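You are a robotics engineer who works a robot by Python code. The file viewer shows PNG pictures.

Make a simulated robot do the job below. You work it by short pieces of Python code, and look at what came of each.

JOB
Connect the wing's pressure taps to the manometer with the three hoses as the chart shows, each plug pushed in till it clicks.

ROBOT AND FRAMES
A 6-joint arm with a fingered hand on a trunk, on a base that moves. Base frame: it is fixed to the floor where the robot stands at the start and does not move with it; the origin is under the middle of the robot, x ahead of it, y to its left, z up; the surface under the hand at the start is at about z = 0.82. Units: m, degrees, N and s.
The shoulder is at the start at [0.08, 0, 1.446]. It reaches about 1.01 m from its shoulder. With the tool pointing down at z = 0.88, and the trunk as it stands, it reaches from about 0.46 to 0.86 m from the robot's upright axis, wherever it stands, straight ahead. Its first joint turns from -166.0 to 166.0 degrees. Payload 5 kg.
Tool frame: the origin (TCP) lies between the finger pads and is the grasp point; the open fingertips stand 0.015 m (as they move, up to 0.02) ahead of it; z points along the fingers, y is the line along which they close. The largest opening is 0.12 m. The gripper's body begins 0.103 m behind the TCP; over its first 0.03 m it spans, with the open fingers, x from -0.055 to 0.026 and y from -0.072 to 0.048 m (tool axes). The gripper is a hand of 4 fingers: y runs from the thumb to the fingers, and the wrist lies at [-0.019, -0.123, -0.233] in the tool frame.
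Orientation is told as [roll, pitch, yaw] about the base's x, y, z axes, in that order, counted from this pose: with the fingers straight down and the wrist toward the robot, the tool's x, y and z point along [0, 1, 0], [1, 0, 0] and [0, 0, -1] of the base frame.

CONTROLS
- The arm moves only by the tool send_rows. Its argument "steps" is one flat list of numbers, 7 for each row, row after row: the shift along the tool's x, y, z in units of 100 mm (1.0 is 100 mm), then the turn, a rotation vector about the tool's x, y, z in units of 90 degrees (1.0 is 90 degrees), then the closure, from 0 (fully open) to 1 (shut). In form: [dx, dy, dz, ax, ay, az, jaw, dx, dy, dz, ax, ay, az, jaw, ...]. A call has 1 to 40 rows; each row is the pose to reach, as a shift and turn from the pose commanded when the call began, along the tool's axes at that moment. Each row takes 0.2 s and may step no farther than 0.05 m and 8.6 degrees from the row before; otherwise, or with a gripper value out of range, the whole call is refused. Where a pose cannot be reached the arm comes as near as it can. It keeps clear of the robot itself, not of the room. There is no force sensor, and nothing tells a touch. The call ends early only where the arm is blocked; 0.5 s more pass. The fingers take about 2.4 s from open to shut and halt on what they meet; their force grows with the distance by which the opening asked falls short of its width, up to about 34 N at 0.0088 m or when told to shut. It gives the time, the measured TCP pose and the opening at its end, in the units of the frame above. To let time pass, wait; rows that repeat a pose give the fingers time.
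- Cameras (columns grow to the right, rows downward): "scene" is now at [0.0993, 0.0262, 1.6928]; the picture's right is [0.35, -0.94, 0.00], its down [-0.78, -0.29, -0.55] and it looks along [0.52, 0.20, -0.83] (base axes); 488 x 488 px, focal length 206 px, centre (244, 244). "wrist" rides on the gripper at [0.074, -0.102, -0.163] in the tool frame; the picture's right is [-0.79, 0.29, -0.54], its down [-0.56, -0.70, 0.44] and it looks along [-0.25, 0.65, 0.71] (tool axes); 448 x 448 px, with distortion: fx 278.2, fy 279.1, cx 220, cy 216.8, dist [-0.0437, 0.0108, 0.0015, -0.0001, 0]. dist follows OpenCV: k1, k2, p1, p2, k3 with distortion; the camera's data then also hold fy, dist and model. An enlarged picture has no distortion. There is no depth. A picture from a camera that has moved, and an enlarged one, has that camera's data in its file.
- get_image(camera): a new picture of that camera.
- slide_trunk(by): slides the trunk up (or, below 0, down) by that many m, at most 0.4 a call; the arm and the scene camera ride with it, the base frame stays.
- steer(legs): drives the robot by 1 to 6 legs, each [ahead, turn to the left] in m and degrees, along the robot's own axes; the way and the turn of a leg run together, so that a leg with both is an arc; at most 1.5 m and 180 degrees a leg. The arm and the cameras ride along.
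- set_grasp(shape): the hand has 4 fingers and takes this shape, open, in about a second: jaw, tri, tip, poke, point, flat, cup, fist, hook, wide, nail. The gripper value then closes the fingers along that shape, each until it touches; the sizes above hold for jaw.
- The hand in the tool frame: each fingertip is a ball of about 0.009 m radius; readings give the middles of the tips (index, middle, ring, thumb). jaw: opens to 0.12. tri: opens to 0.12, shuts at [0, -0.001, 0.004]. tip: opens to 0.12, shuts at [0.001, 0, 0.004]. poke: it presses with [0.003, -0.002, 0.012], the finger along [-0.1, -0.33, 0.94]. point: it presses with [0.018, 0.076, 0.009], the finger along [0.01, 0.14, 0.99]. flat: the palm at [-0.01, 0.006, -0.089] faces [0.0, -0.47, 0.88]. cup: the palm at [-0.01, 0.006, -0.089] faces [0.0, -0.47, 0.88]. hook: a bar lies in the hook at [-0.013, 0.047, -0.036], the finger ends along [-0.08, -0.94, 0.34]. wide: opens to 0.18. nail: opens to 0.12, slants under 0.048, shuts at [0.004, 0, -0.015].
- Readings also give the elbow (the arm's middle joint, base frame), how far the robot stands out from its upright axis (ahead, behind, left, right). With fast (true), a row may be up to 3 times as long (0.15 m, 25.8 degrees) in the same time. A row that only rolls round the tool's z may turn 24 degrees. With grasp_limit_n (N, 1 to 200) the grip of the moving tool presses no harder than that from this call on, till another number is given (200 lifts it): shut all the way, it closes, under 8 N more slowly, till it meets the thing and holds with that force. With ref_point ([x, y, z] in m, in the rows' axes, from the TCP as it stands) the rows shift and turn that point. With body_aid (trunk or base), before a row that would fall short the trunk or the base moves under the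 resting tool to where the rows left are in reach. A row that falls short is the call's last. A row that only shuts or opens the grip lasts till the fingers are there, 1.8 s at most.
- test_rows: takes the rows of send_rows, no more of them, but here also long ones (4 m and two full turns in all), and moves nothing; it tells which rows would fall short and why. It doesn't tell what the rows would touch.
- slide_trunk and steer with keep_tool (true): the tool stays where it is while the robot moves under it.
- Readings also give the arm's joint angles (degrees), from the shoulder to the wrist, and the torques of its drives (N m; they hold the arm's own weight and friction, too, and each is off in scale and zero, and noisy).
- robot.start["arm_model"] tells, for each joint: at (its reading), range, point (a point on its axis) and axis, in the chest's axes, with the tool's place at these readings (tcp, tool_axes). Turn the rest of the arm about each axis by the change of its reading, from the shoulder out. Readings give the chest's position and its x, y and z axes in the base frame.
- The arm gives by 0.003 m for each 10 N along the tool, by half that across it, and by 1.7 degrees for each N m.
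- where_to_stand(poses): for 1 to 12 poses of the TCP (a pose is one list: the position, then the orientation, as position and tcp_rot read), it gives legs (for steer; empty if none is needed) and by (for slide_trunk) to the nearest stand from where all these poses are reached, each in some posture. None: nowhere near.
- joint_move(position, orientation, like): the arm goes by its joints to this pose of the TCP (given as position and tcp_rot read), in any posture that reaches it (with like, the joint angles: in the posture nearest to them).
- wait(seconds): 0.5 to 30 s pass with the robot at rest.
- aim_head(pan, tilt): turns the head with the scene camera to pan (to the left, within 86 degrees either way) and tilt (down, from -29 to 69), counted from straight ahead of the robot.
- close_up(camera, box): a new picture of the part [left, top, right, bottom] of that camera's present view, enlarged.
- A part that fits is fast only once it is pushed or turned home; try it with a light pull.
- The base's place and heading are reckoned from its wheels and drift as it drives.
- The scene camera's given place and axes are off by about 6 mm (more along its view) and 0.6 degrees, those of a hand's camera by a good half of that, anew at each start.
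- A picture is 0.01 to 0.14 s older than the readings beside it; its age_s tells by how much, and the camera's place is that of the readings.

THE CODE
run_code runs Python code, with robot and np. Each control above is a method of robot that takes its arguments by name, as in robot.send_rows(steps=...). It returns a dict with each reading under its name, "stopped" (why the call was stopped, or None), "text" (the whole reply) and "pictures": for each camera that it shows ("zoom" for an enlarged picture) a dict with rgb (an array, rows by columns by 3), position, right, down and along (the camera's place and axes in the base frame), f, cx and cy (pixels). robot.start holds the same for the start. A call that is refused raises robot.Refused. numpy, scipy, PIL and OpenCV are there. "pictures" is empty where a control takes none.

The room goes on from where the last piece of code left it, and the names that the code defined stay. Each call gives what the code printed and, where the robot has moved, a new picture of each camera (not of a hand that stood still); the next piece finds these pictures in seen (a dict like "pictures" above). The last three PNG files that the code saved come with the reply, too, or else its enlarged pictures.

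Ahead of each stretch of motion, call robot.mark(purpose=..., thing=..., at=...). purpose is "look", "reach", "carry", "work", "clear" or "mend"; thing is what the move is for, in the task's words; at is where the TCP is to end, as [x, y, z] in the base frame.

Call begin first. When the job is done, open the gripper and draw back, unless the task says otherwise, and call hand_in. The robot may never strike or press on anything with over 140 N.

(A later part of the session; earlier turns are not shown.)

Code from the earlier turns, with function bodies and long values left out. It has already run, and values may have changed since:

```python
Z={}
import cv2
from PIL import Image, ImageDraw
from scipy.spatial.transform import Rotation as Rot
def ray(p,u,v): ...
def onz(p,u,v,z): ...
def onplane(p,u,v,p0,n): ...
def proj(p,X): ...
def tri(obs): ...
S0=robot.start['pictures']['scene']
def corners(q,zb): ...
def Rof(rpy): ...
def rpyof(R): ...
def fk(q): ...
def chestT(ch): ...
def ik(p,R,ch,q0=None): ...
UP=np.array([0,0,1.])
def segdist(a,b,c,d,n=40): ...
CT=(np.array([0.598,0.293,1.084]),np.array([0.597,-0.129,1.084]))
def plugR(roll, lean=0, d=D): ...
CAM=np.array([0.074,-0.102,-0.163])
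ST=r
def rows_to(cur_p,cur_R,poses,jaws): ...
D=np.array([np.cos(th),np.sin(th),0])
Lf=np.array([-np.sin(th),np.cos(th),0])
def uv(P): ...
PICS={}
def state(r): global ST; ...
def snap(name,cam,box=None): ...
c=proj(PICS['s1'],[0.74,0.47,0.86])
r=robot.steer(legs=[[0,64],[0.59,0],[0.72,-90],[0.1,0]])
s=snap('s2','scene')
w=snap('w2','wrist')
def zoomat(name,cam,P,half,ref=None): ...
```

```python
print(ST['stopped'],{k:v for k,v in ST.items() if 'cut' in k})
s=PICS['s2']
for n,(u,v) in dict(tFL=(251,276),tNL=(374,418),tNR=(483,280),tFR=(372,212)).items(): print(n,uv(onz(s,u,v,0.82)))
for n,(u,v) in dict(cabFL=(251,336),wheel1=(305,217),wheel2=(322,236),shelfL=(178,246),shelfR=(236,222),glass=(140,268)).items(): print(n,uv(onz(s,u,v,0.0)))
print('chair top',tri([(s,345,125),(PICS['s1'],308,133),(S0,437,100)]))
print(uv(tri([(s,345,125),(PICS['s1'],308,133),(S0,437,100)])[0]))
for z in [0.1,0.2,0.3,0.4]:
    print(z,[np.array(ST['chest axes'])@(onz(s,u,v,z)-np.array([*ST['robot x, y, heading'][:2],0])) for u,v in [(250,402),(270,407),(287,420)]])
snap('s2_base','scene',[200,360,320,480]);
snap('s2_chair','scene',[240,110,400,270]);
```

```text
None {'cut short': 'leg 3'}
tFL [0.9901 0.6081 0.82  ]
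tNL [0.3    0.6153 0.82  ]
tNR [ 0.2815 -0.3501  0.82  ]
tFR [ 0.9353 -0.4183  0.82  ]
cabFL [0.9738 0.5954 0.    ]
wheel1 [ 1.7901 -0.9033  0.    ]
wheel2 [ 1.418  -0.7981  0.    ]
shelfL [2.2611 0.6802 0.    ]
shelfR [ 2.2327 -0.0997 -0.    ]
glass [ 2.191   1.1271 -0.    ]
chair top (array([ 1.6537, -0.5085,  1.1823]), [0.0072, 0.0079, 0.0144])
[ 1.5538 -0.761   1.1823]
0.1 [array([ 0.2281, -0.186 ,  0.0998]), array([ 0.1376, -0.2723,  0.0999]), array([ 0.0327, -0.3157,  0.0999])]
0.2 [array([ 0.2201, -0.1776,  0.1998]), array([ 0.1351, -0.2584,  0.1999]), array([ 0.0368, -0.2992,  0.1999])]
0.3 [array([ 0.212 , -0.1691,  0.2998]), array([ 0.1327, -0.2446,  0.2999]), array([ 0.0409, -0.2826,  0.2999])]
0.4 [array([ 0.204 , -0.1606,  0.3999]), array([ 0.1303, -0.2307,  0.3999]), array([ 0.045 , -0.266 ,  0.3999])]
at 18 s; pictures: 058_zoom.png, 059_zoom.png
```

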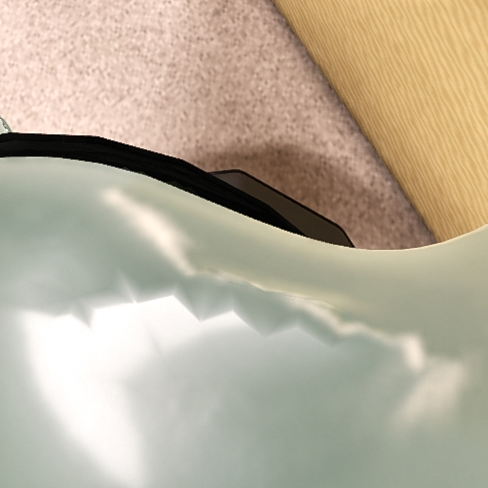

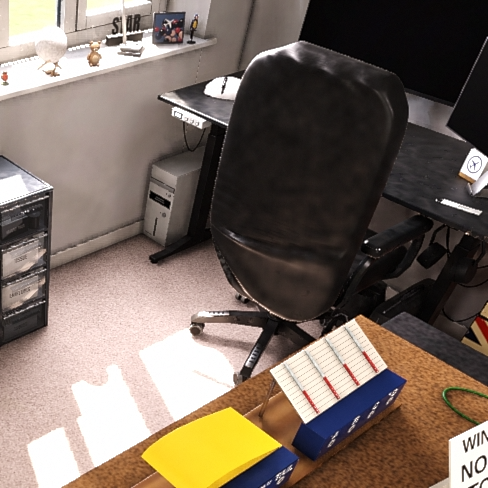

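```python
r=robot.steer(legs=[[0.61,0],[0.77,-90],[0.28,0],[0.2,-90.5]]);state(r);print(r['text'])
r=robot.aim_head(pan=-8,tilt=52);state(r)
s=snap('s3','scene');w=snap('w3','wrist')
print(uv([*ST['robot x, y, heading'][:2],0]))
zoomat('s3_all','scene',[0.72,0.25,0.85],130,s);
```

```text
t: 32.6
position: [0.6849, 0.1678, 1.1535]
tcp_rot: [0.0, 0.0, -171.0]
finger_gap: 0.1156
shape: nail
fingertips: [[0.0001, 0.0638, 0.0052], [-0.0121, -0.0044, -0.0556], [-0.0326, -0.0084, -0.065], [-0.0001, -0.0702, 0.0022]]
joint angles: [-8.3, 36.3, 0.0, 106.1, -5.2, -105.7, 5.3]
joint torques: [-1.47, 25.81, 0.42, 6.64, -0.29, 0.84, -0.1]
elbow: [1.0285, 0.2766, 1.1419]
trunk travel left (down, up): [-0.725, 0.115]
robot x, y, heading: [1.3693, 0.3705, -171.1]
stands out: [0.784, 0.296, 0.338, 0.338]
chest position: [1.3693, 0.372, 1.4462]
chest axes: [[-0.9877, -0.1562, 0.0001], [0.1562, -0.9877, -0.0001], [0.0001, 0.0, 1.0]]
head pan, tilt: [-35.1, 45.9]
cut short: leg 2, 4
[1.4104 0.1517 0.    ]
at 34 s; pictures: scene, wrist, 064_zoom.png
```

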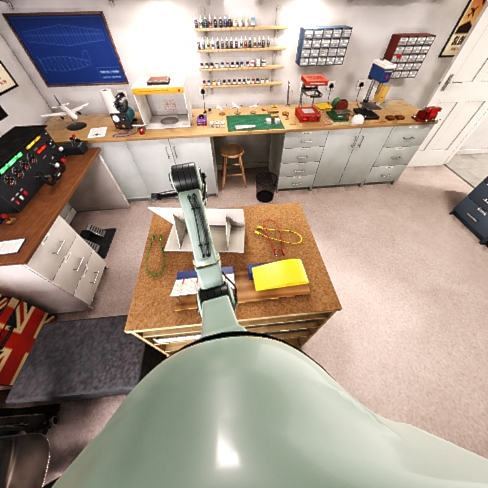

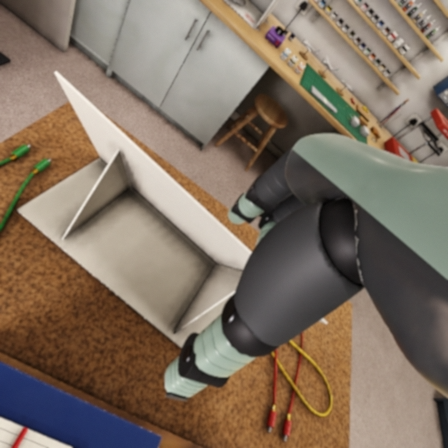

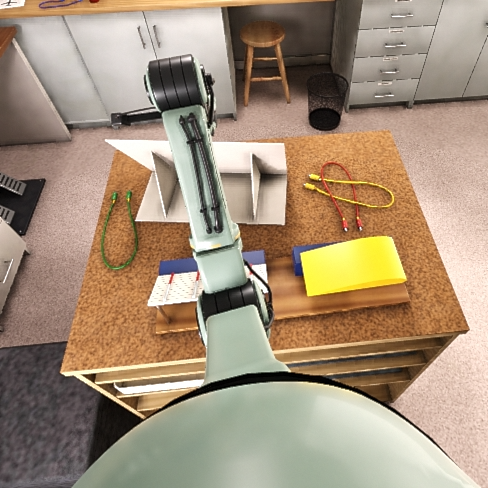

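```python
z=PICS['s3_all']
for n,(u,v) in dict(tFR=(61,372),tFL=(469,329),tNL=(388,131),boardBR=(156,334),boardBL=(410,302),footR=(137,220),footL=(285,224)).items(): print(n,uv(onz(z,u,v,0.82)))
for n,(u,v) in dict(R1=(359,223),R2=(345,223),Y1=(310,186),Y2=(314,177),G1=(129,196),G2=(114,196)).items(): print(n,uv(onz(z,u,v,0.828)))
for n,(u,v) in dict(chartTR=(106,141),chartTL=(286,144)).items(): print(n,uv(onz(z,u,v,1.084)))
print(uv(ST['chest position']),z['position'],uv(z['position']))
```

```text
tFR [ 1.0021 -0.2858  0.82  ]
tFL [1.0367 0.6316 0.82  ]
tNL [0.3423 0.6549 0.82  ]
boardBR [ 0.9462 -0.087   0.82  ]
boardBL [0.9531 0.5186 0.82  ]
footR [ 0.6072 -0.1605  0.82  ]
footL [0.6799 0.2509 0.82  ]
R1 [0.7112 0.4541 0.828 ]
R2 [0.7057 0.4156 0.828 ]
Y1 [0.5576 0.3439 0.828 ]
Y2 [0.5234 0.3626 0.828 ]
G1 [ 0.521  -0.1889  0.828 ]
G2 [ 0.5148 -0.2324  0.828 ]
chartTR [ 0.572  -0.1563  1.084 ]
chartTL [0.6415 0.2588 1.084 ]
[1.4103 0.1533 1.4462] [1.2617 0.3647 1.6986] [1.3032 0.1628 1.6986]
at 34 s; pictures: none, as the robot has not moved
```

```python
robot.mark(purpose='reach',thing='red hose plug (left one)',at=[0.631,0.56,0.83])
r=robot.steer(legs=[[0,-28],[0.075,0]]);state(r);print(r['text'])
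s=snap('s4','scene');w=snap('w4','wrist')
print(uv([*ST['robot x, y, heading'][:2],0]))
zoomat('s4_all','scene',[0.72,0.35,0.85],130,s);
```

```text
t: 37.2
position: [0.602, 0.5409, 1.1539]
tcp_rot: [0.0, -0.1, 160.7]
finger_gap: 0.1156
shape: nail
fingertips: [[0.0001, 0.0638, 0.0052], [-0.0121, -0.0044, -0.0556], [-0.0326, -0.0084, -0.065], [-0.0001, -0.0702, 0.0022]]
joint angles: [-8.3, 36.4, 0.0, 106.0, -5.2, -105.6, 5.3]
joint torques: [-0.79, 25.8, 0.01, 6.63, -0.15, 1.01, -0.1]
elbow: [0.9581, 0.4731, 1.139]
trunk travel left (down, up): [-0.725, 0.115]
robot x, y, heading: [1.2987, 0.399, 160.7]
stands out: [0.783, 0.296, 0.338, 0.338]
chest position: [1.3022, 0.3944, 1.4448]
chest axes: [[-0.9437, 0.3309, 0.0013], [-0.3309, -0.9437, 0.0], [0.0012, -0.0004, 1.0]]
head pan, tilt: [-8.1, 52.0]
[1.3451 0.1909 0.    ]
at 37 s; pictures: scene, wrist, 069_zoom.png
```

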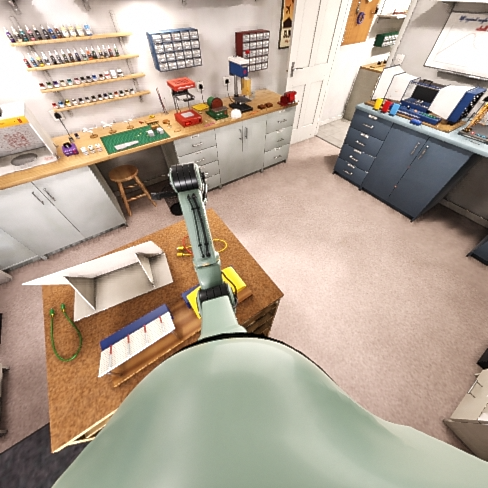

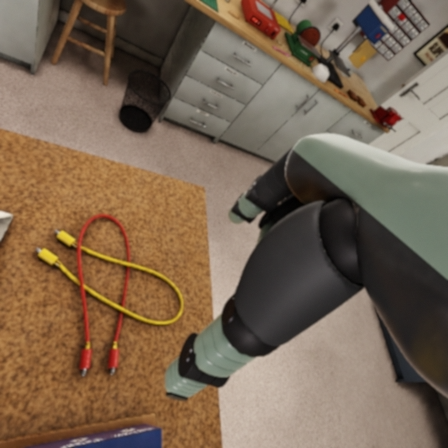

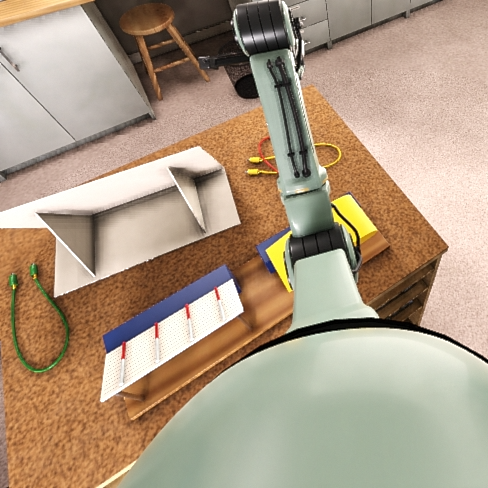

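```python
import time
def mosaic(name,cam,k=4,region=None):
    base=snap('_b',cam);n=base['rgb'].shape[0]
    f=base['f']*k;cx=base['cx']*k;cy=base['cy']*k;N=int(n*k)
    img=np.zeros((N,N,3),np.uint8);tile=n/k;step=tile*0.9
    reg=region or [0,0,n,n]
    xs=np.linspace(reg[0],reg[2]-tile,int(np.ceil((reg[2]-reg[0]-tile)/step))+1)
    ys=np.linspace(reg[1],reg[3]-tile,int(np.ceil((reg[3]-reg[1]-tile)/step))+1)
    for x in xs:
        for y in ys:
            t=robot.close_up(camera=cam,box=[float(round(x)),float(round(y)),float(round(x)+round(tile)),float(round(y)+round(tile))])['pictures']['zoom']
            s_=f/t['f'];M=np.array([[s_,0,cx-s_*t['cx']],[0,s_,cy-s_*t['cy']]])
            wimg=cv2.warpAffine(t['rgb'],M,(N,N),flags=cv2.INTER_CUBIC,borderMode=cv2.BORDER_REPLICATE)
            m=cv2.warpAffine(np.ones(t['rgb'].shape[:2],np.uint8),M,(N,N),flags=cv2.INTER_NEAREST)>0
            img[m]=wimg[m]
    p=dict(rgb=img,position=base['position'],right=base['right'],down=base['down'],along=base['along'],f=f,cx=cx,cy=cy,cam=cam,st=dict(ST))
    PICS[name]=p;return p
def show(p,box=None,scale=1,fn='v.png',pts=(),grid=0):
    im=p['rgb'];box=box or [0,0,im.shape[1],im.shape[0]];box=[int(b) for b in box]
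    I=Image.fromarray(im).crop(box);I=I.resize((int(I.width*scale),int(I.height*scale)),Image.BICUBIC)
    d=ImageDraw.Draw(I)
    for q in pts:
        x,y=(q[0]-box[0]+.5)*scale-.5,(q[1]-box[1]+.5)*scale-.5
        d.line([x-5,y,x+5,y],fill=(0,255,255));d.line([x,y-5,x,y+5],fill=(0,255,255))
    if grid:
        for gx in range(-(-box[0]//grid)*grid,box[2],grid):
            x=(gx-box[0]+.5)*scale;d.line([x,0,x,8],fill=(255,255,255));d.text((x+2,8),str(gx),fill=(255,255,255))
        for gy in range(-(-box[1]//grid)*grid,box[3],grid):
            y=(gy-box[1]+.5)*scale;d.line([0,y,8,y],fill=(255,255,255));d.text((10,y-5),str(gy),fill=(255,255,255))
    I.save(fn)
t0=time.time()
m=mosaic('m4','wrist',4,[0,120,260,448]);print(time.time()-t0)
show(m,[0,700,900,1792],1,'v1.png',grid=100)
show(m,[280,1330,540,1530],4,'v2.png',grid=20)
show(m,[120,880,380,1100],4,'v3.png',grid=20)
```

```text
14.450347423553467
at 37 s; pictures: v1.png, v2.png, v3.png
```

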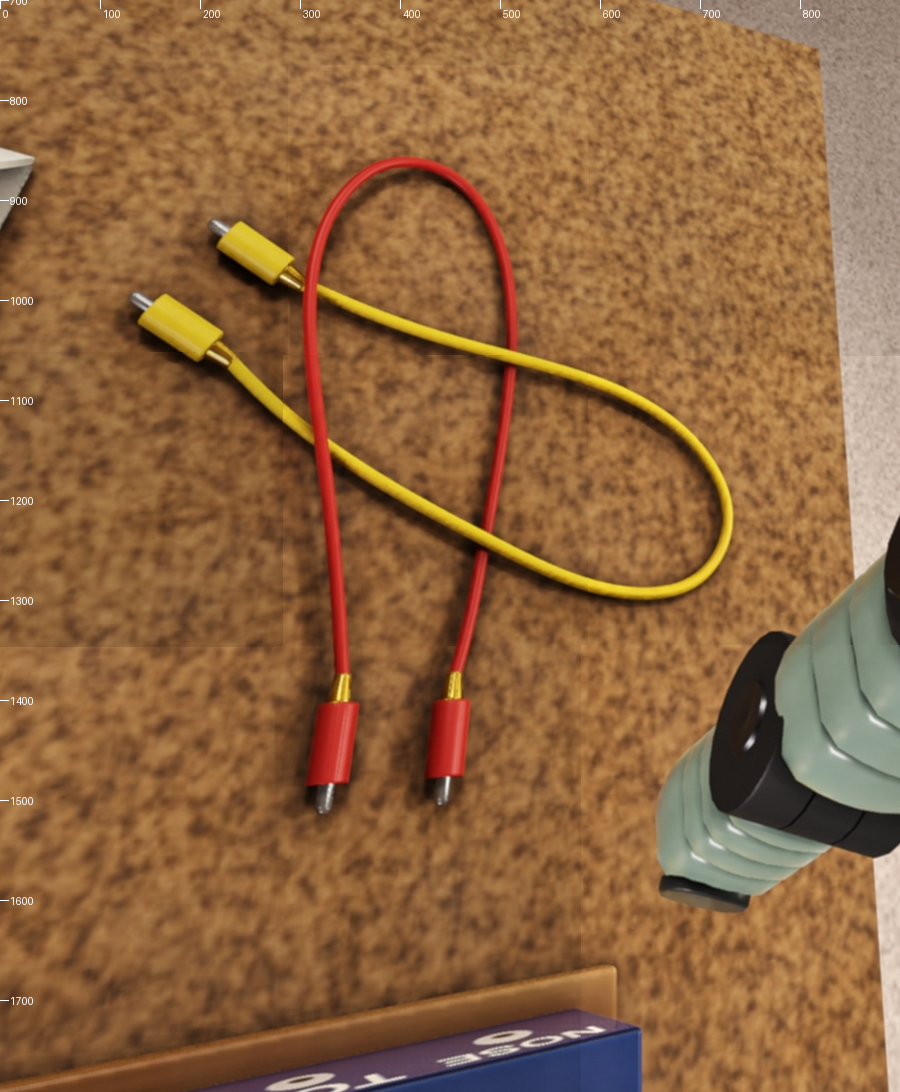

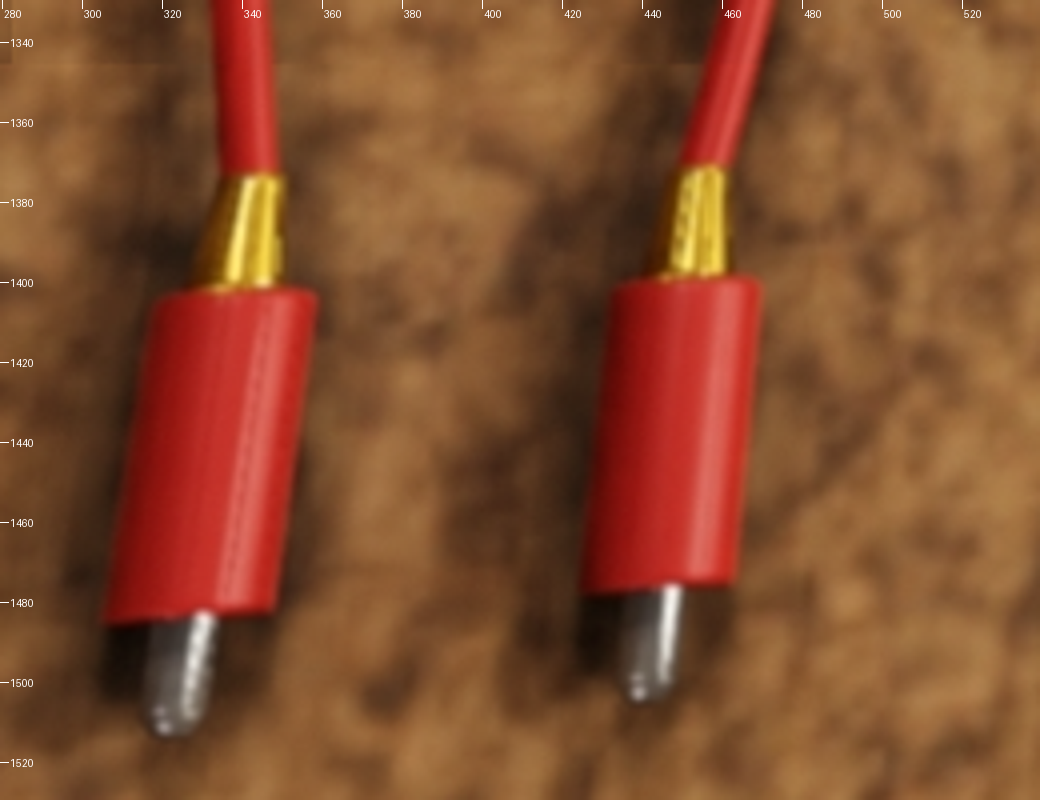

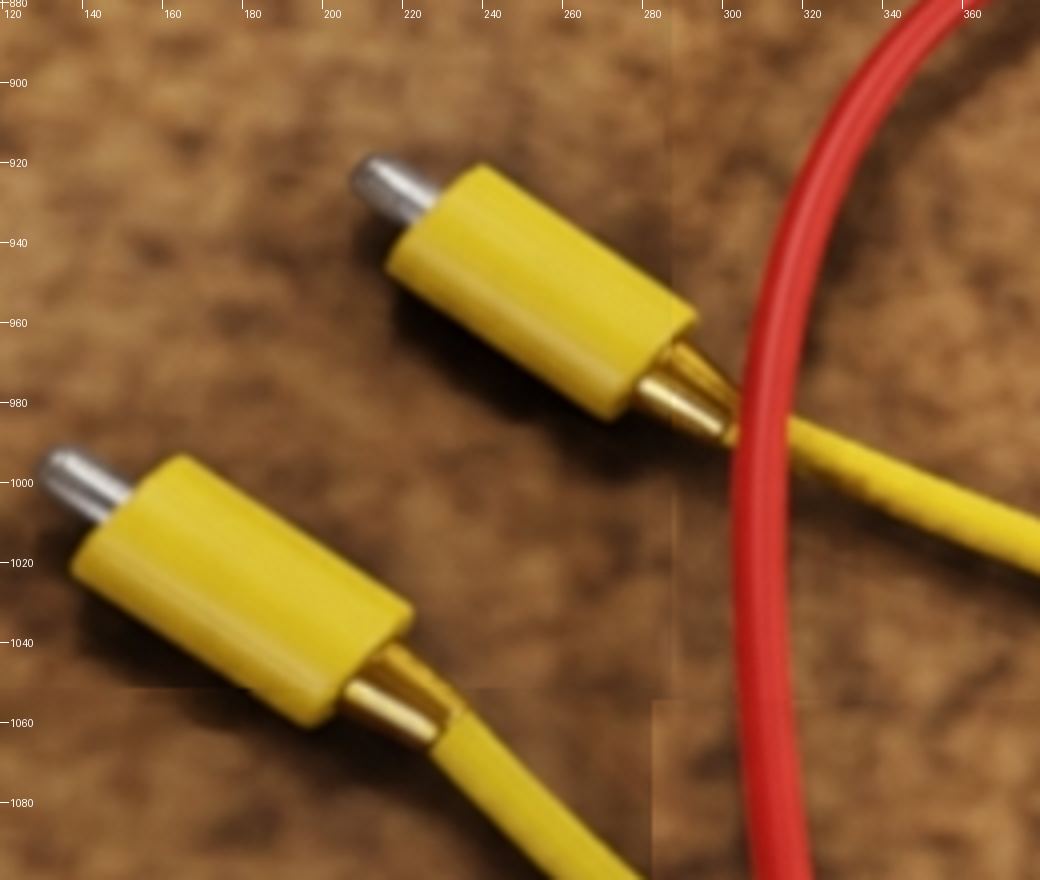

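```python
m=PICS['m4']
def crop2px(box,scale): return lambda x,y:((x+.5)/scale-.5+box[0],(y+.5)/scale-.5+box[1])
a=crop2px([280,1330],4);b=crop2px([120,880],4)
PL={}
for n,c,pts in [('R1',a,[(643,702),(582,594),(736,583),(612,285),(762,280),(704,167)]),('R2',a,[(172,738),(103,625),(275,610),(153,298),(319,292),(250,175)]),
  ('Y1',b,[(42,460),(70,571),(187,453),(312,729),(416,613),(450,730)]),('Y2',b,[(352,165),(385,269),(485,163),(611,421),(699,317),(742,430)])]:
    P=np.array([onz(m,*c(*p),0.827) for p in pts])
    f=(P[1]+P[2])/2;bk=(P[3]+P[4])/2;d=(f-bk)/np.linalg.norm(f-bk)
    PL[n]=((f+bk)/2,d)
    print(n,(f+bk)/2,'dir',np.degrees(np.arctan2(d[1],d[0])),'len',np.linalg.norm(f-bk),'w',np.linalg.norm(P[1]-P[2]),np.linalg.norm(P[3]-P[4]),'pin',(P[0]-f)@d,'barb',(bk-P[5])@d)
print('NOSE',onz(m,501,1738,0.855),'TOP',onz(m,300,1781,0.855),'board',onz(m,615,1666,0.832),onz(m,0,1783,0.832),'box',onz(m,640,1728,0.885),onz(m,575,1710,0.832))
print(m['position'])
show(m,[240,1640,660,1792],3,'v1.png',grid=20)
```

```text
R1 [0.6333 0.5588 0.827 ] dir 6.352687480474567 len 0.026177776943043858 w 0.014041360985381425 0.014135253618414825 pin 0.009286214728007173 barb 0.010275391835883479
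R2 [0.6372 0.5183 0.827 ] dir 5.748413782497879 len 0.02619444267153626 w 0.01414717989515734 0.014190939369930072 pin 0.009382815788545135 barb 0.010183083833529066
Y1 [0.496  0.4261 0.827 ] dir -114.64692286216001 len 0.026410945703101082 w 0.015231215631982825 0.014573749746857328 pin 0.009095188273655304 barb 0.009866375733721842
Y2 [0.4579 0.4423 0.827 ] dir -114.46005433746679 len 0.026542203369801717 w 0.015175516879603987 0.014454582682058537 pin 0.009355993190663919 barb 0.010700928042429073
NOSE [0.7232 0.588  0.855 ] TOP [0.7307 0.5276 0.855 ] board [0.706  0.6347 0.832 ] [0.729  0.4501 0.832 ] box [0.7196 0.6246 0.885 ] [0.7188 0.6212 0.832 ]
[0.6742 0.4389 1.3179]
at 37 s; pictures: v1.png
```

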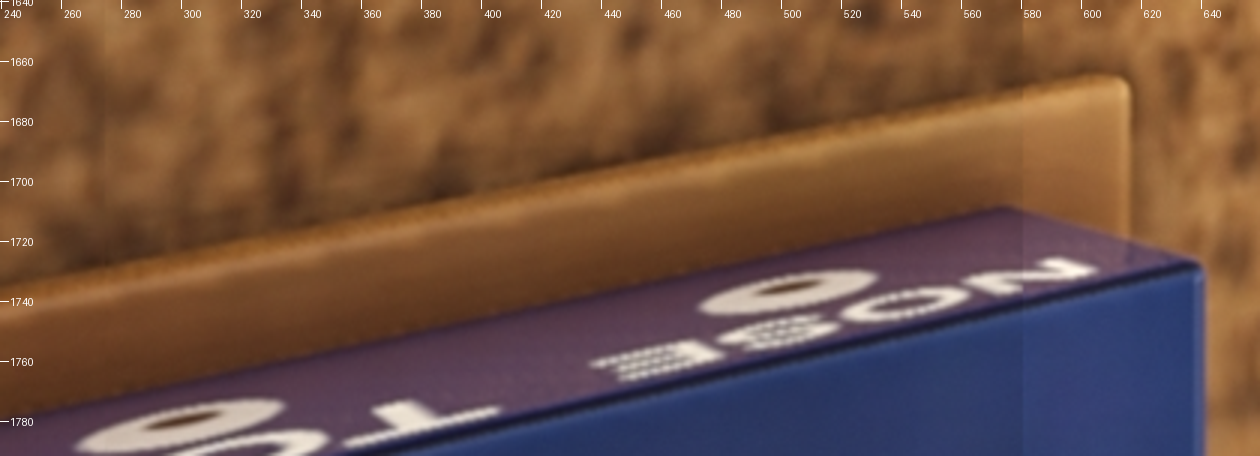

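```python
from scipy.spatial.transform import Slerp
def setrig(nose,ang):
    global D,Lf,RIG0,CT,CHART
    th=np.radians(ang);D=np.array([np.cos(th),np.sin(th),0]);Lf=np.array([-np.sin(th),np.cos(th),0]);RIG0=np.array([nose[0],nose[1],0.])
    Rz=Rot.from_euler('z',ang-9.0,degrees=True).as_matrix()
    o2n=lambda P:Rz@(np.array(P)-[0.7244,0.5292,0])+RIG0
    CT=(o2n([0.598,0.293,1.084]),o2n([0.597,-0.129,1.084]))
    CHART=(o2n([0.447,0.293,0.82]),o2n([0.447,-0.129,0.82]))
def rig(P): P=np.array(P)-RIG0;return np.array([P@D,P@Lf,P[2]])
def unrig(u,v,z): return RIG0+u*D+v*Lf+z*UP
setrig([0.7232,0.588],7.1);print(CT)
def cur(): return np.array(ST['position']),Rof(ST['tcp_rot'])
def chest():
    return (*ST['chest position'],np.degrees(np.arctan2(ST['chest axes'][0][1],ST['chest axes'][0][0])))
def boxdist(P,lo,hi): return np.linalg.norm(np.maximum(0,np.maximum(np.array(lo)-P,P-np.array(hi))))
def chartdist(P):
    a=CHART[1];e1=CHART[0]-a;e2=CT[1]-a
    s=np.clip((P-a)@e1/(e1@e1),0,1);t=np.clip((P-a)@e2/(e2@e2),0,1)
    return np.linalg.norm(P-(a+s*e1+t*e2))
def rigdist(P):
    Q=rig(P)
    return min(boxdist(Q,[0.02,-0.215,0.82],[0.15,0.035,0.935]),boxdist(Q,[0.09,-0.53,0.82],[0.15,-0.27,0.955]),boxdist(Q,[0,-0.53,0.82],[0.09,-0.27,0.915]),boxdist(Q,[-0.48,-0.76,0],[0.225,0.19,0.82]))
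def check(poses,ch=None,q0=None,every=1,quiet=False):
    ch=ch or chest();q=np.array(ST['joint angles']) if q0 is None else q0;W=dict(err=0,arm_rig=9,arm_chart=9,cam_chart=9,cam_rig=9,hand_chart=9);Q=[]
    for p,R in poses[::every]+[poses[-1]]:
        q,e,P=ik(p,R,ch,q);Q.append(q);W['err']=max(W['err'],e)
        pts=[P[3]]+[P[4]+(P[5]-P[4])*s for s in np.linspace(-0.4,1,10)]
        W['arm_rig']=min(W['arm_rig'],min(rigdist(x) for x in pts));W['arm_chart']=min(W['arm_chart'],min(chartdist(x) for x in pts))
        cp=[p+R@CAM,p+R@(CAM+np.array([0.005,-0.02,-0.02]))]
        W['cam_chart']=min(W['cam_chart'],min(chartdist(c) for c in cp));W['cam_rig']=min(W['cam_rig'],rigdist(cp[0]))
        hp=[(x,y,z) for x in(-0.055,0.028) for y,z in [(0.055,-0.03),(0.055,-0.08),(0.04,-0.12),(-0.05,-0.05),(-0.075,-0.13),(-0.02,-0.17),(-0.12,-0.17)]]
        W['hand_chart']=min(W['hand_chart'],min(chartdist(p+R@np.array(h)) for h in hp))
    Q=np.array(Q)
    if not quiet: print({k:round(v,3) for k,v in W.items()},'q end',Q[-1].round(0),'elbow',Q[:,3].min().round(0),Q[:,3].max().round(0),'J5',np.abs(Q[:,5]).max().round(0),'J6',np.abs(Q[:,6]).max().round(0))
    return W,Q
def path(way,start=None,v=0.035,w=7.0,blend=0.25,ease=True):
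    # way: list of (p,R); smooth, evenly stepped list of poses
    start=start or cur();way=[start]+list(way)
    cost=[max(np.linalg.norm(b[0]-a[0])/v,np.degrees(Rot.from_matrix(a[1].T@b[1]).magnitude())/w,1e-3) for a,b in zip(way[:-1],way[1:])]
    S=np.concatenate([[0],np.cumsum(cost)]);P=np.array([x[0] for x in way]);sl=Slerp(S,Rot.from_matrix([x[1] for x in way]))
    n=max(1,int(np.ceil(S[-1]+(1.5 if ease and S[-1]>2 else 0))))
    wt=np.ones(n)
    if ease and n>3: wt[0]=wt[-1]=0.4;wt[1]=wt[-2]=0.85
    s=np.cumsum(wt)/wt.sum()*S[-1];out=[]
    for x in s:
        h=min(blend*min(cost) if len(cost)>1 else 0,x,S[-1]-x,1.5);xs=np.clip(x+np.linspace(-h,h,7),0,S[-1])
        out.append((np.array([np.interp(xs,S,P[:,i]).mean() for i in range(3)]),sl(xs).mean().as_matrix()))
    return out
JAW=0.0;CMD=None
def send(poses,jaw=None,ref=None,verbose=True,**kw):
    global JAW,CMD
    p,R=ref or cur()
    if jaw is None: jaws=[JAW]*len(poses)
    elif np.isscalar(jaw): jaws=list(np.linspace(JAW,jaw,len(poses)+1)[1:])
    else: jaws=list(jaw)
    r=robot.send_rows(steps=rows_to(p,R,poses,jaws),**kw);state(r);JAW=jaws[-1];CMD=poses[-1]
    p2,R2=cur()
    if verbose:
        print('t',r['t'],'stopped',r['stopped'],'pos',p2,'rot',r['tcp_rot'],'err mm',(1000*(p2-CMD[0])).round(1),'deg',np.degrees(Rot.from_matrix(R2@CMD[1].T).as_rotvec()).round(2),'gap',r['finger_gap'],'chest z',r['chest position'][2])
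        print('  q',r['joint angles'],'tau',r['joint torques'],'tips',r['fingertips'][0],r['fingertips'][3],{k:v for k,v in r.items() if k not in robot.start and k!='pictures'})
    return r
def test(poses,ref=None):
    p,R=ref or cur();return robot.test_rows(steps=rows_to(p,R,poses,[JAW]*len(poses)))['text'].split('\n')[0]
def yawR(dirdeg,lean=0,roll=0): return plugR(roll,lean,np.array([np.cos(np.radians(dirdeg)),np.sin(np.radians(dirdeg)),0]))
Rg=yawR(6.4);pc,pd=PL['R1']
g=pc-pd*0.0075
ps=path([(np.array([g[0]-0.005,g[1],1.035]),Rg)])
check(ps);print(len(ps),test(ps))
ch=list(chest());ch[2]-=0.1
for z in [0.93,0.82]: check([(np.array([g[0],g[1],z]),Rg)],ch)
check([(unrig(-0.02,0,0.847),yawR(7.1))],ch)
robot.mark(purpose='reach',thing='red hose plug (left one)',at=[float(g[0]),float(g[1]),0.823])
send(ps,0.76)
m=mosaic('m5','wrist',4,[0,0,330,448]);show(m,[0,0,1320,1792],0.6,'v1.png',grid=100)
```

```text
(array([0.589 , 0.3561, 1.084 ]), array([ 0.574 , -0.0656,  1.084 ]))
{'err': np.float64(8.005), 'arm_rig': np.float64(0.193), 'arm_chart': np.float64(0.327), 'cam_chart': np.float64(0.262), 'cam_rig': np.float64(0.272), 'hand_chart': np.float64(0.138)} q end [   3.   55.    0.   45.   36. -115. -107.] elbow 45.0 106.0 J5 115.0 J6 107.0
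19 would fall short: row 17, 18, 19 (row 17: joint 5 at its end (1 is at the shoulder); short by 0.003 m and 3.0 degrees; the last pose is in reach with the trunk moved by 0.05 m; with body_aid the robot looks for a place from which the rows are in reach)
{'err': np.float64(9.748), 'arm_rig': np.float64(0.167), 'arm_chart': np.float64(0.305), 'cam_chart': np.float64(0.327), 'cam_rig': np.float64(0.171), 'hand_chart': np.float64(0.142)} q end [   3.   54.    0.   46.   36. -115. -107.] elbow 46.0 46.0 J5 115.0 J6 107.0
{'err': np.float64(0.0), 'arm_rig': np.float64(0.138), 'arm_chart': np.float64(0.301), 'cam_chart': np.float64(0.34), 'cam_rig': np.float64(0.082), 'hand_chart': np.float64(0.161)} q end [   3.   54.    0.   28.   33. -100. -118.] elbow 28.0 28.0 J5 100.0 J6 118.0
{'err': np.float64(19.483), 'arm_rig': np.float64(0.097), 'arm_chart': np.float64(0.35), 'cam_chart': np.float64(0.39), 'cam_rig': np.float64(0.101), 'hand_chart': np.float64(0.215)} q end [   8.   40.    0.   58.   35. -115. -112.] elbow 58.0 58.0 J5 115.0 J6 112.0
t 41.0 stopped None pos [0.6189 0.5575 1.0453] rot [0.1, -0.2, -95.5] err mm [-1.9 -0.5 10.3] deg [ -0.2  -0.1 -11.9] gap 0.0401 chest z 1.4458
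  q [3.6, 49.0, 0.0, 59.4, 39.6, -115.2, -92.3] tau [-0.56, 29.52, 0.51, 7.32, 1.54, -0.09, -0.05] tips [0.003, 0.0295, -0.0156] [0.0028, -0.03, -0.0172] {'out of reach, approached as far as the arm can': 'row 17 (row 17: joint 5 at its end (1 is at the shoulder); short by 0.003 m and 3.0 degrees)', "joints allow a turn about the tool's z of": [180.0, 0.0]}
at 41 s; pictures: scene, wrist, v1.png
```

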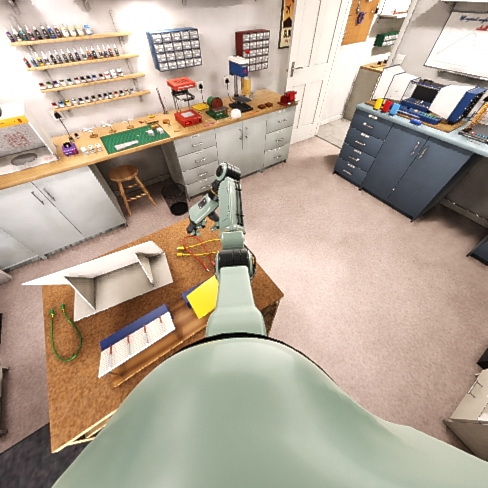

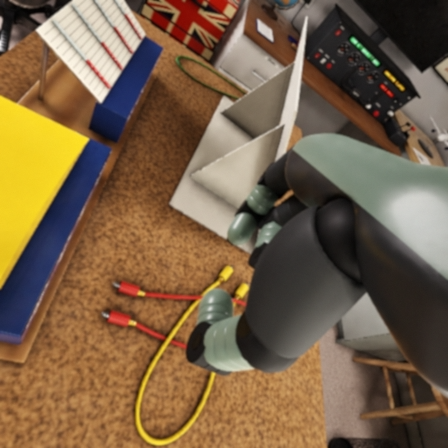

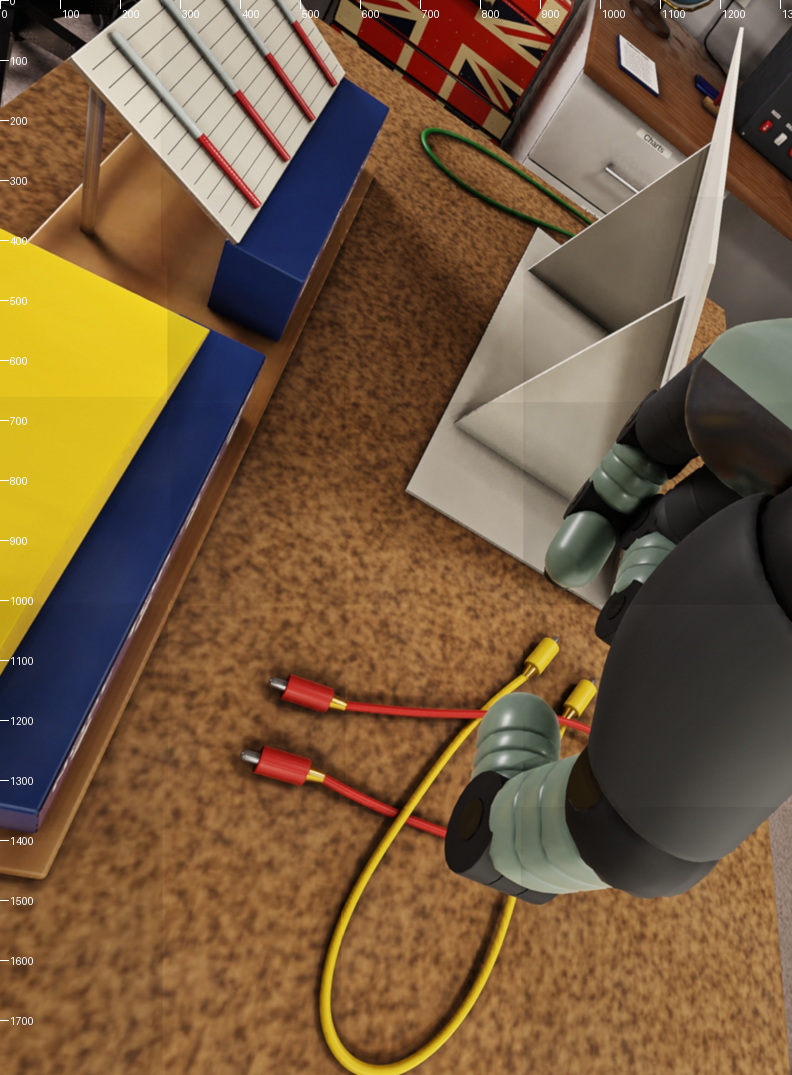

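```python
JAW=0.76*17/19
s=snap('s5','scene');p,R=cur()
zoomat('s5_hand','scene',p+R@np.array([0,0,-0.04]),30,s)
show(PICS['s5_hand'],None,2,'v1.png')
show(PICS['m5'],[700,750,1150,1500],1.4,'v2.png',grid=50,pts=[proj(PICS['m5'],p+R@np.array(t)) for t in ST['fingertips']])
def trunkrange(p,R,q0=None,lab=''):
    ch=list(chest());out=[]
    for cz in np.arange(1.24,1.565,0.02):
        ch[2]=cz;W,Q=check([(p,R)],ch,q0,quiet=True)
        if W['err']<0.3: out.append('%.2f(e%d,w%d,r%d,c%d)'%(cz,Q[-1][3],-Q[-1][5],1000*W['arm_rig'],1000*W['arm_chart']))
    print(lab,' '.join(out),'J6',Q[-1][6].round(0))
trunkrange(np.array([g[0],g[1],0.815]),Rg,lab='pickR1')
trunkrange(np.array([g[0],g[1],0.86]),Rg,lab='aboveR1')
for v,l in [(0,'NOSE'),(-0.122,'UNDER'),(-0.433,'C'),(-0.494,'D')]:
    for u in [-0.05,-0.02]: trunkrange(unrig(u,v,0.84),yawR(7.1),lab=l+str(u))
```

```text
pickR1 1.26(e48,w114,r63,c304) 1.28(e44,w111,r81,c303) 1.30(e41,w108,r101,c302) 1.32(e36,w105,r118,c301) 1.34(e29,w100,r130,c301) 1.36(e18,w94,r149,c300) J6 -133.0
aboveR1 1.30(e48,w114,r103,c300) 1.32(e45,w112,r121,c300) 1.34(e42,w109,r141,c300) 1.36(e37,w105,r160,c300) 1.38(e31,w102,r172,c300) 1.40(e22,w96,r187,c301) J6 -130.0
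NOSE-0.05 1.34(e53,w114,r104,c334) 1.36(e50,w111,r122,c334) 1.38(e46,w108,r138,c333) 1.40(e41,w105,r148,c333) 1.42(e35,w101,r157,c333) 1.44(e25,w95,r167,c334) J6 -134.0
NOSE-0.02 1.38(e56,w113,r118,c348) 1.40(e52,w110,r133,c348) 1.42(e48,w107,r145,c348) 1.44(e42,w103,r153,c347) 1.46(e36,w99,r160,c348) 1.48(e26,w93,r167,c348) J6 -136.0
UNDER-0.05 1.36(e69,w113,r84,c234) 1.38(e66,w110,r98,c234) 1.40(e63,w108,r112,c234) 1.42(e60,w105,r127,c234) 1.44(e55,w102,r140,c234) 1.46(e51,w99,r146,c234) 1.48(e45,w95,r151,c234) 1.50(e39,w91,r157,c234) 1.52(e29,w86,r161,c234) J6 -127.0
UNDER-0.02 1.38(e74,w114,r91,c247) 1.40(e71,w111,r103,c247) 1.42(e68,w108,r116,c247) 1.44(e64,w106,r129,c247) 1.46(e60,w103,r139,c247) 1.48(e56,w99,r143,c247) 1.50(e51,w96,r146,c247) 1.52(e45,w92,r149,c247) 1.54(e37,w88,r150,c247) 1.56(e25,w81,r150,c247) J6 -124.0
C-0.05 1.24(e91,w111,r0,c107) 1.26(e90,w109,r0,c107) 1.28(e88,w107,r0,c107) 1.30(e86,w105,r10,c107) 1.32(e84,w102,r23,c107) 1.34(e82,w100,r36,c107) 1.36(e80,w98,r49,c107) 1.38(e77,w95,r63,c107) 1.40(e74,w93,r77,c107) 1.42(e71,w90,r91,c107) 1.44(e68,w87,r104,c107) 1.46(e64,w84,r117,c107) 1.48(e59,w81,r128,c107) 1.50(e55,w78,r138,c107) 1.52(e49,w75,r148,c107) 1.54(e43,w71,r159,c107) 1.56(e34,w66,r170,c107) J6 -98.0
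C-0.02 1.24(e98,w113,r0,c137) 1.26(e96,w111,r0,c137) 1.28(e95,w109,r6,c137) 1.30(e93,w107,r16,c137) 1.32(e91,w104,r26,c137) 1.34(e89,w102,r37,c137) 1.36(e87,w99,r48,c137) 1.38(e84,w97,r60,c137) 1.40(e81,w94,r71,c137) 1.42(e78,w92,r84,c137) 1.44(e75,w89,r96,c137) 1.46(e72,w86,r108,c137) 1.48(e68,w84,r119,c137) 1.50(e64,w81,r127,c137) 1.52(e59,w78,r135,c137) 1.54(e54,w74,r143,c137) 1.56(e47,w71,r151,c137) J6 -93.0
D-0.05 1.24(e88,w107,r0,c117) 1.26(e87,w105,r0,c117) 1.28(e85,w103,r3,c117) 1.30(e83,w100,r14,c117) 1.32(e81,w98,r27,c117) 1.34(e79,w96,r40,c117) 1.36(e77,w93,r53,c117) 1.38(e74,w91,r67,c117) 1.40(e71,w88,r81,c117) 1.42(e68,w85,r95,c117) 1.44(e64,w83,r109,c117) 1.46(e60,w80,r122,c117) 1.48(e56,w77,r132,c117) 1.50(e50,w73,r142,c117) 1.52(e44,w70,r154,c117) 1.54(e37,w65,r165,c117) 1.56(e25,w59,r172,c117) J6 -96.0
D-0.02 1.24(e95,w109,r0,c146) 1.26(e94,w107,r1,c146) 1.28(e92,w104,r10,c146) 1.30(e90,w102,r19,c146) 1.32(e88,w100,r29,c146) 1.34(e86,w97,r40,c146) 1.36(e84,w95,r51,c146) 1.38(e81,w92,r63,c146) 1.40(e78,w90,r74,c146) 1.42(e75,w87,r87,c146) 1.44(e72,w84,r99,c146) 1.46(e68,w82,r112,c146) 1.48(e64,w79,r122,c146) 1.50(e60,w76,r130,c146) 1.52(e55,w73,r138,c146) 1.54(e49,w69,r146,c146) 1.56(e42,w65,r155,c146) J6 -90.0
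at 41 s; pictures: v1.png, v2.png
```

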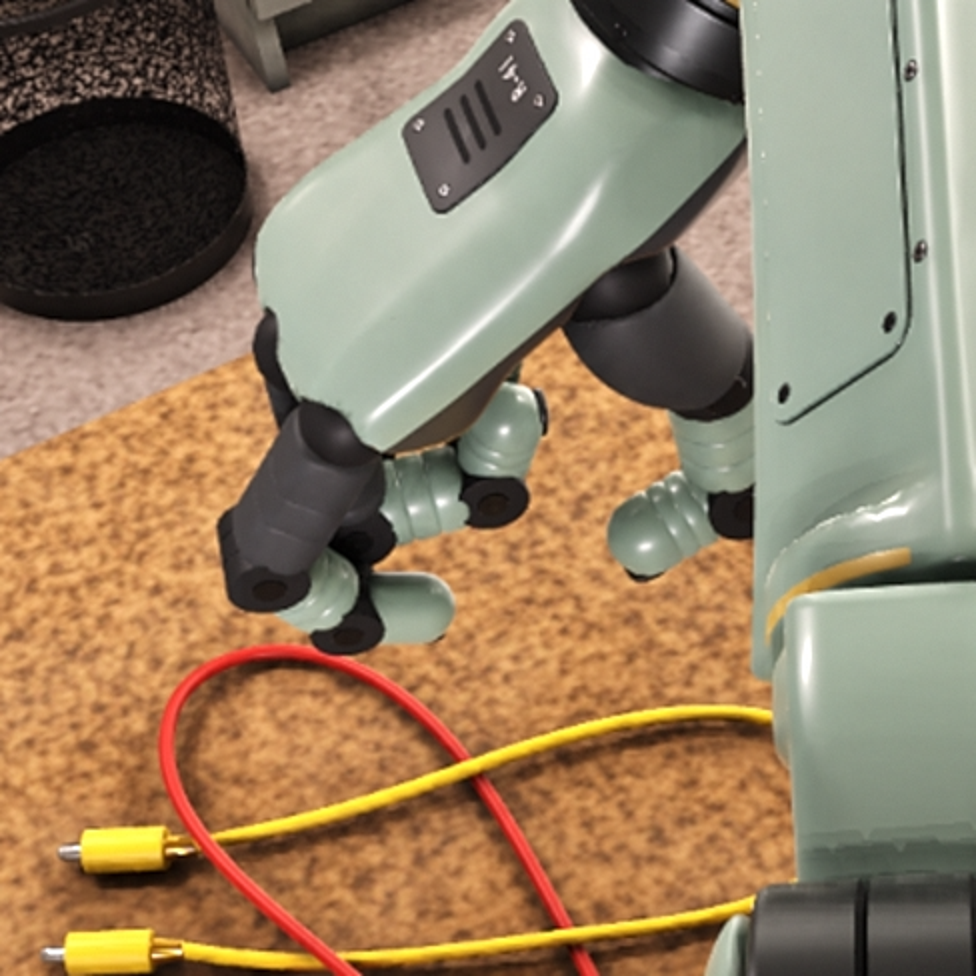

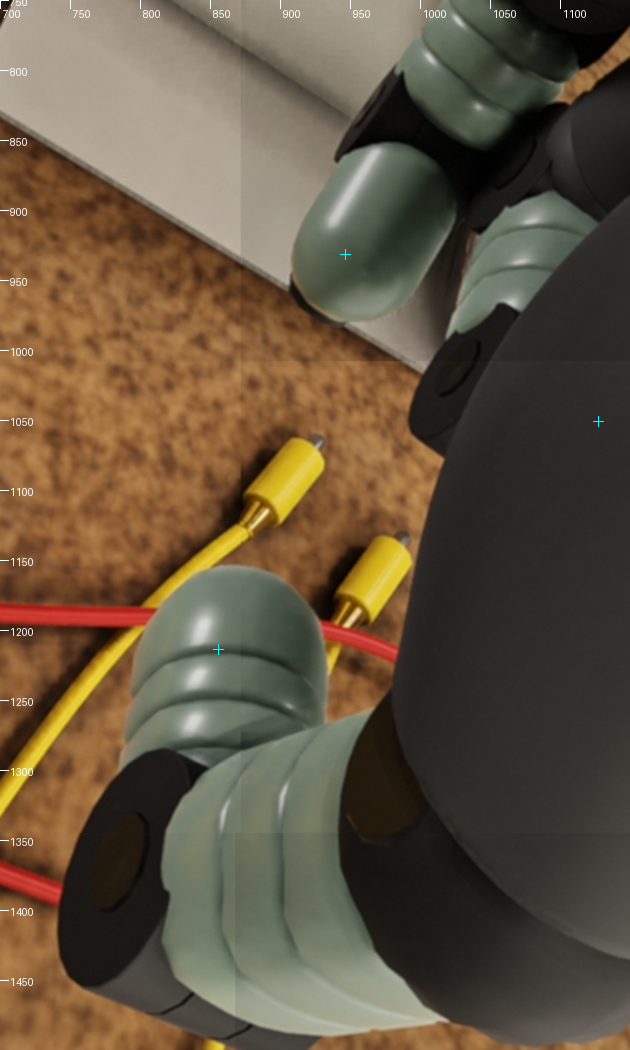

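```python
def go(way,jaw=None,minrig=0.075,minchart=0.05,**kw):
    pk={k:kw.pop(k) for k in ['v','w','blend','ease','start'] if k in kw}
    ps=path(way,**pk);W,Q=check(ps,every=2);t=test(ps,kw.get('ref'))
    if t!='every row is in reach' or W['arm_rig']<minrig or W['arm_chart']<minchart or W['cam_chart']<0.035 or W['hand_chart']<0.012:
        print('NOT SENT',t);return None
    return send(ps,jaw,**kw)
r=robot.slide_trunk(by=-0.1);state(r);print(r['position'],r['tcp_rot'],r['chest position'])
mosaic('m6','wrist',4,[0,0,280,448])
go([(np.array([g[0],g[1]+0.002,0.865]),Rg)],0.80,v=0.025,w=4)
m=mosaic('m7','wrist',4,[0,0,330,448]);show(m,[0,0,1320,1792],0.6,'v1.png',grid=100)
```

```text
[0.6157, 0.5564, 0.947] [0.1, -0.2, -95.6] [1.3, 0.395, 1.3465]
{'err': np.float64(0.0), 'arm_rig': np.float64(0.144), 'arm_chart': np.float64(0.302), 'cam_chart': np.float64(0.318), 'cam_rig': np.float64(0.115), 'hand_chart': np.float64(0.149)} q end [   3.   51.    0.   41.   34. -109. -112.] elbow 41.0 57.0 J5 114.0 J6 112.0
t 44.2 stopped None pos [0.6269 0.5605 0.8636] rot [-0.2, 0.2, -83.1] err mm [ 1.1  0.5 -1.4] deg [0.18 0.22 0.5 ] gap 0.0244 chest z 1.3464
  q [2.9, 50.8, 0.0, 42.1, 33.8, -109.2, -112.4] tau [-0.7, 30.77, 0.41, 6.8, 1.42, -0.63, 0.03] tips [0.0043, 0.0204, -0.0145] [0.003, -0.0217, -0.0161] {"joints allow a turn about the tool's z of": [210.0, -10.0]}
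at 44 s; pictures: scene, wrist, v1.png
```

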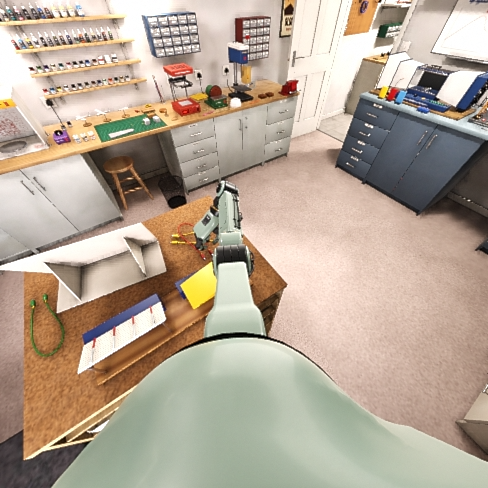

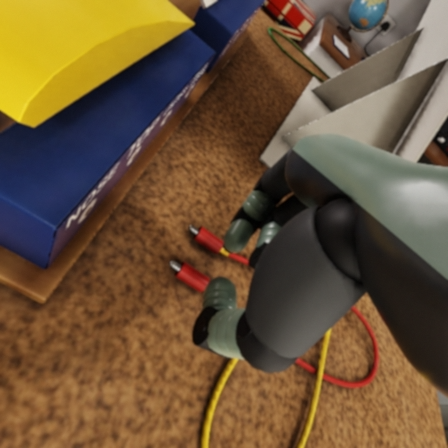

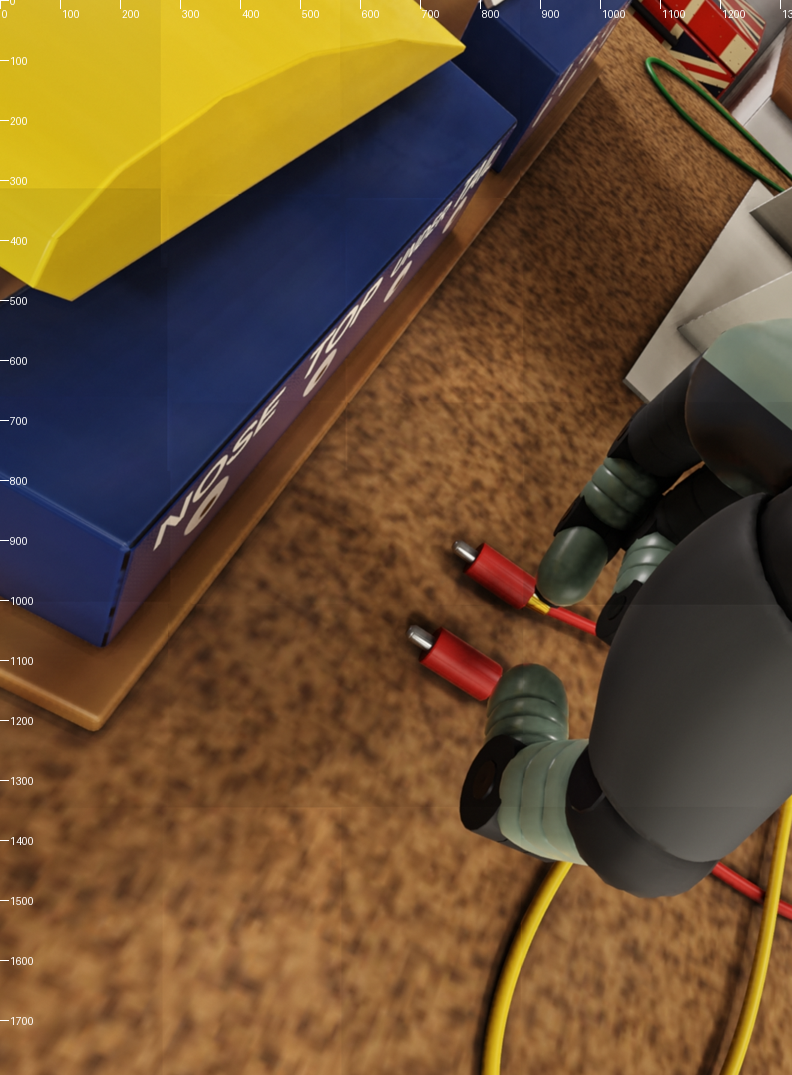

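```python
def projN(p,X):
    X=np.asarray(X)-p['position'];z=X@p['along']
    return np.stack([p['cx']+p['f']*(X@p['right'])/z,p['cy']+p['f']*(X@p['down'])/z],-1),z
HE=np.zeros(6);VC={}
def corr(p,he=None,vc=None):
    he=HE if he is None else he
    Rc=np.array([p['right'],p['down'],p['along']]).T
    U,_,Vt=np.linalg.svd(Rc);Rc=U@Vt
    pos=p['position']+Rc@he[:3];Rn=Rc@Rot.from_rotvec(he[3:]).as_matrix()
    if vc is not None:
        pos=pos+vc[:3];Rn=Rot.from_rotvec(vc[3:]).as_matrix()@Rn
    q=dict(p);q.update(position=pos,right=Rn[:,0],down=Rn[:,1],along=Rn[:,2]);return q
def C(n): return corr(PICS[n],HE,VC.get(n))
RES=0.0004;ZT=0.82
def rectify(p,x0,y0,nx,ny,z):
    gx,gy=np.meshgrid(x0+RES*np.arange(nx),y0+RES*np.arange(ny))
    uvp,dz=projN(p,np.stack([gx,gy,np.full_like(gx,z)],-1));uvp[dz<0.02]=-10
    src=cv2.GaussianBlur(p['rgb'],(0,0),0.8)
    im=cv2.remap(src,uvp[...,0].astype('f4'),uvp[...,1].astype('f4'),cv2.INTER_LINEAR).astype('f4')
    r,g_,b=im[...,0]+1e-3,im[...,1],im[...,2]
    ok=(r>35)&(g_/r>0.42)&(g_/r<0.80)&(b/r>0.10)&(b/r<0.58)
    ok&=(dz/p['f']<0.0007)
    gr=np.log(im.sum(-1)+10);gr=cv2.GaussianBlur(gr,(0,0),1.2)-cv2.GaussianBlur(gr,(0,0),10)
    u=(np.stack([gx,gy],-1)-RIG0[:2])@D[:2];ok&=(u<-0.02)|((np.stack([gx,gy],-1)-RIG0[:2])@Lf[:2]>0.06)
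    return gr,ok
def matches(a,b,area=(0.35,-0.25,1100,2500),half=24,srch=22,step=36):
    pa,pb=C(a),C(b);x0,y0,nx,ny=area
    A,oa=rectify(pa,x0,y0,nx,ny,ZT);B,ob=rectify(pb,x0,y0,nx,ny,ZT);out=[]
    for j in range(half+srch,ny-half-srch,step):
        for i in range(half+srch,nx-half-srch,step):
            if oa[j-half:j+half+1,i-half:i+half+1].mean()<0.985 or ob[j-half:j+half+1,i-half:i+half+1].mean()<0.985: continue
            T=A[j-half:j+half+1,i-half:i+half+1];Sx=B[j-half-srch:j+half+srch+1,i-half-srch:i+half+srch+1]
            c=cv2.matchTemplate(Sx,T,cv2.TM_CCOEFF_NORMED);_,mx,_,(u,v)=cv2.minMaxLoc(c)
            if mx<0.7 or min(u,v)<1 or max(u,v)>2*srch-1: continue
            du=0.5*(c[v,u-1]-c[v,u+1])/(c[v,u-1]-2*mx+c[v,u+1]);dv=0.5*(c[v-1,u]-c[v+1,u])/(c[v-1,u]-2*mx+c[v+1,u])
            Xa=np.array([x0+RES*i,y0+RES*j,ZT]);Xb=Xa+RES*np.array([u+du-srch,v+dv-srch,0])
            out.append(np.concatenate([projN(pa,Xa)[0],projN(pb,Xb)[0],Xb[:2]-Xa[:2]]))
    return np.array(out)
MT={}
names=['m4','m5','m6','m7']
import itertools
for a_,b_ in itertools.combinations(names,2):
    M=matches(a_,b_);MT[a_,b_]=M
    print(a_,b_,len(M),(np.median(M[:,4:],0)*1000).round(2) if len(M) else '',(M[:,4:].std(0)*1000).round(2) if len(M) else '')
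```

```text
m4 m5 185 [-0.89 -2.94] [0.44 0.41]
m4 m6 122 [-0.27 -4.78] [0.25 0.33]
m4 m7 74 [-1.02 -4.3 ] [0.52 0.34]
m5 m6 416 [ 0.23 -2.74] [0.23 1.34]
m5 m7 267 [-0.27 -3.81] [0.29 2.23]
m6 m7 359 [-0.56 -2.15] [0.38 2.19]
at 44 s; pictures: none, as the robot has not moved
```

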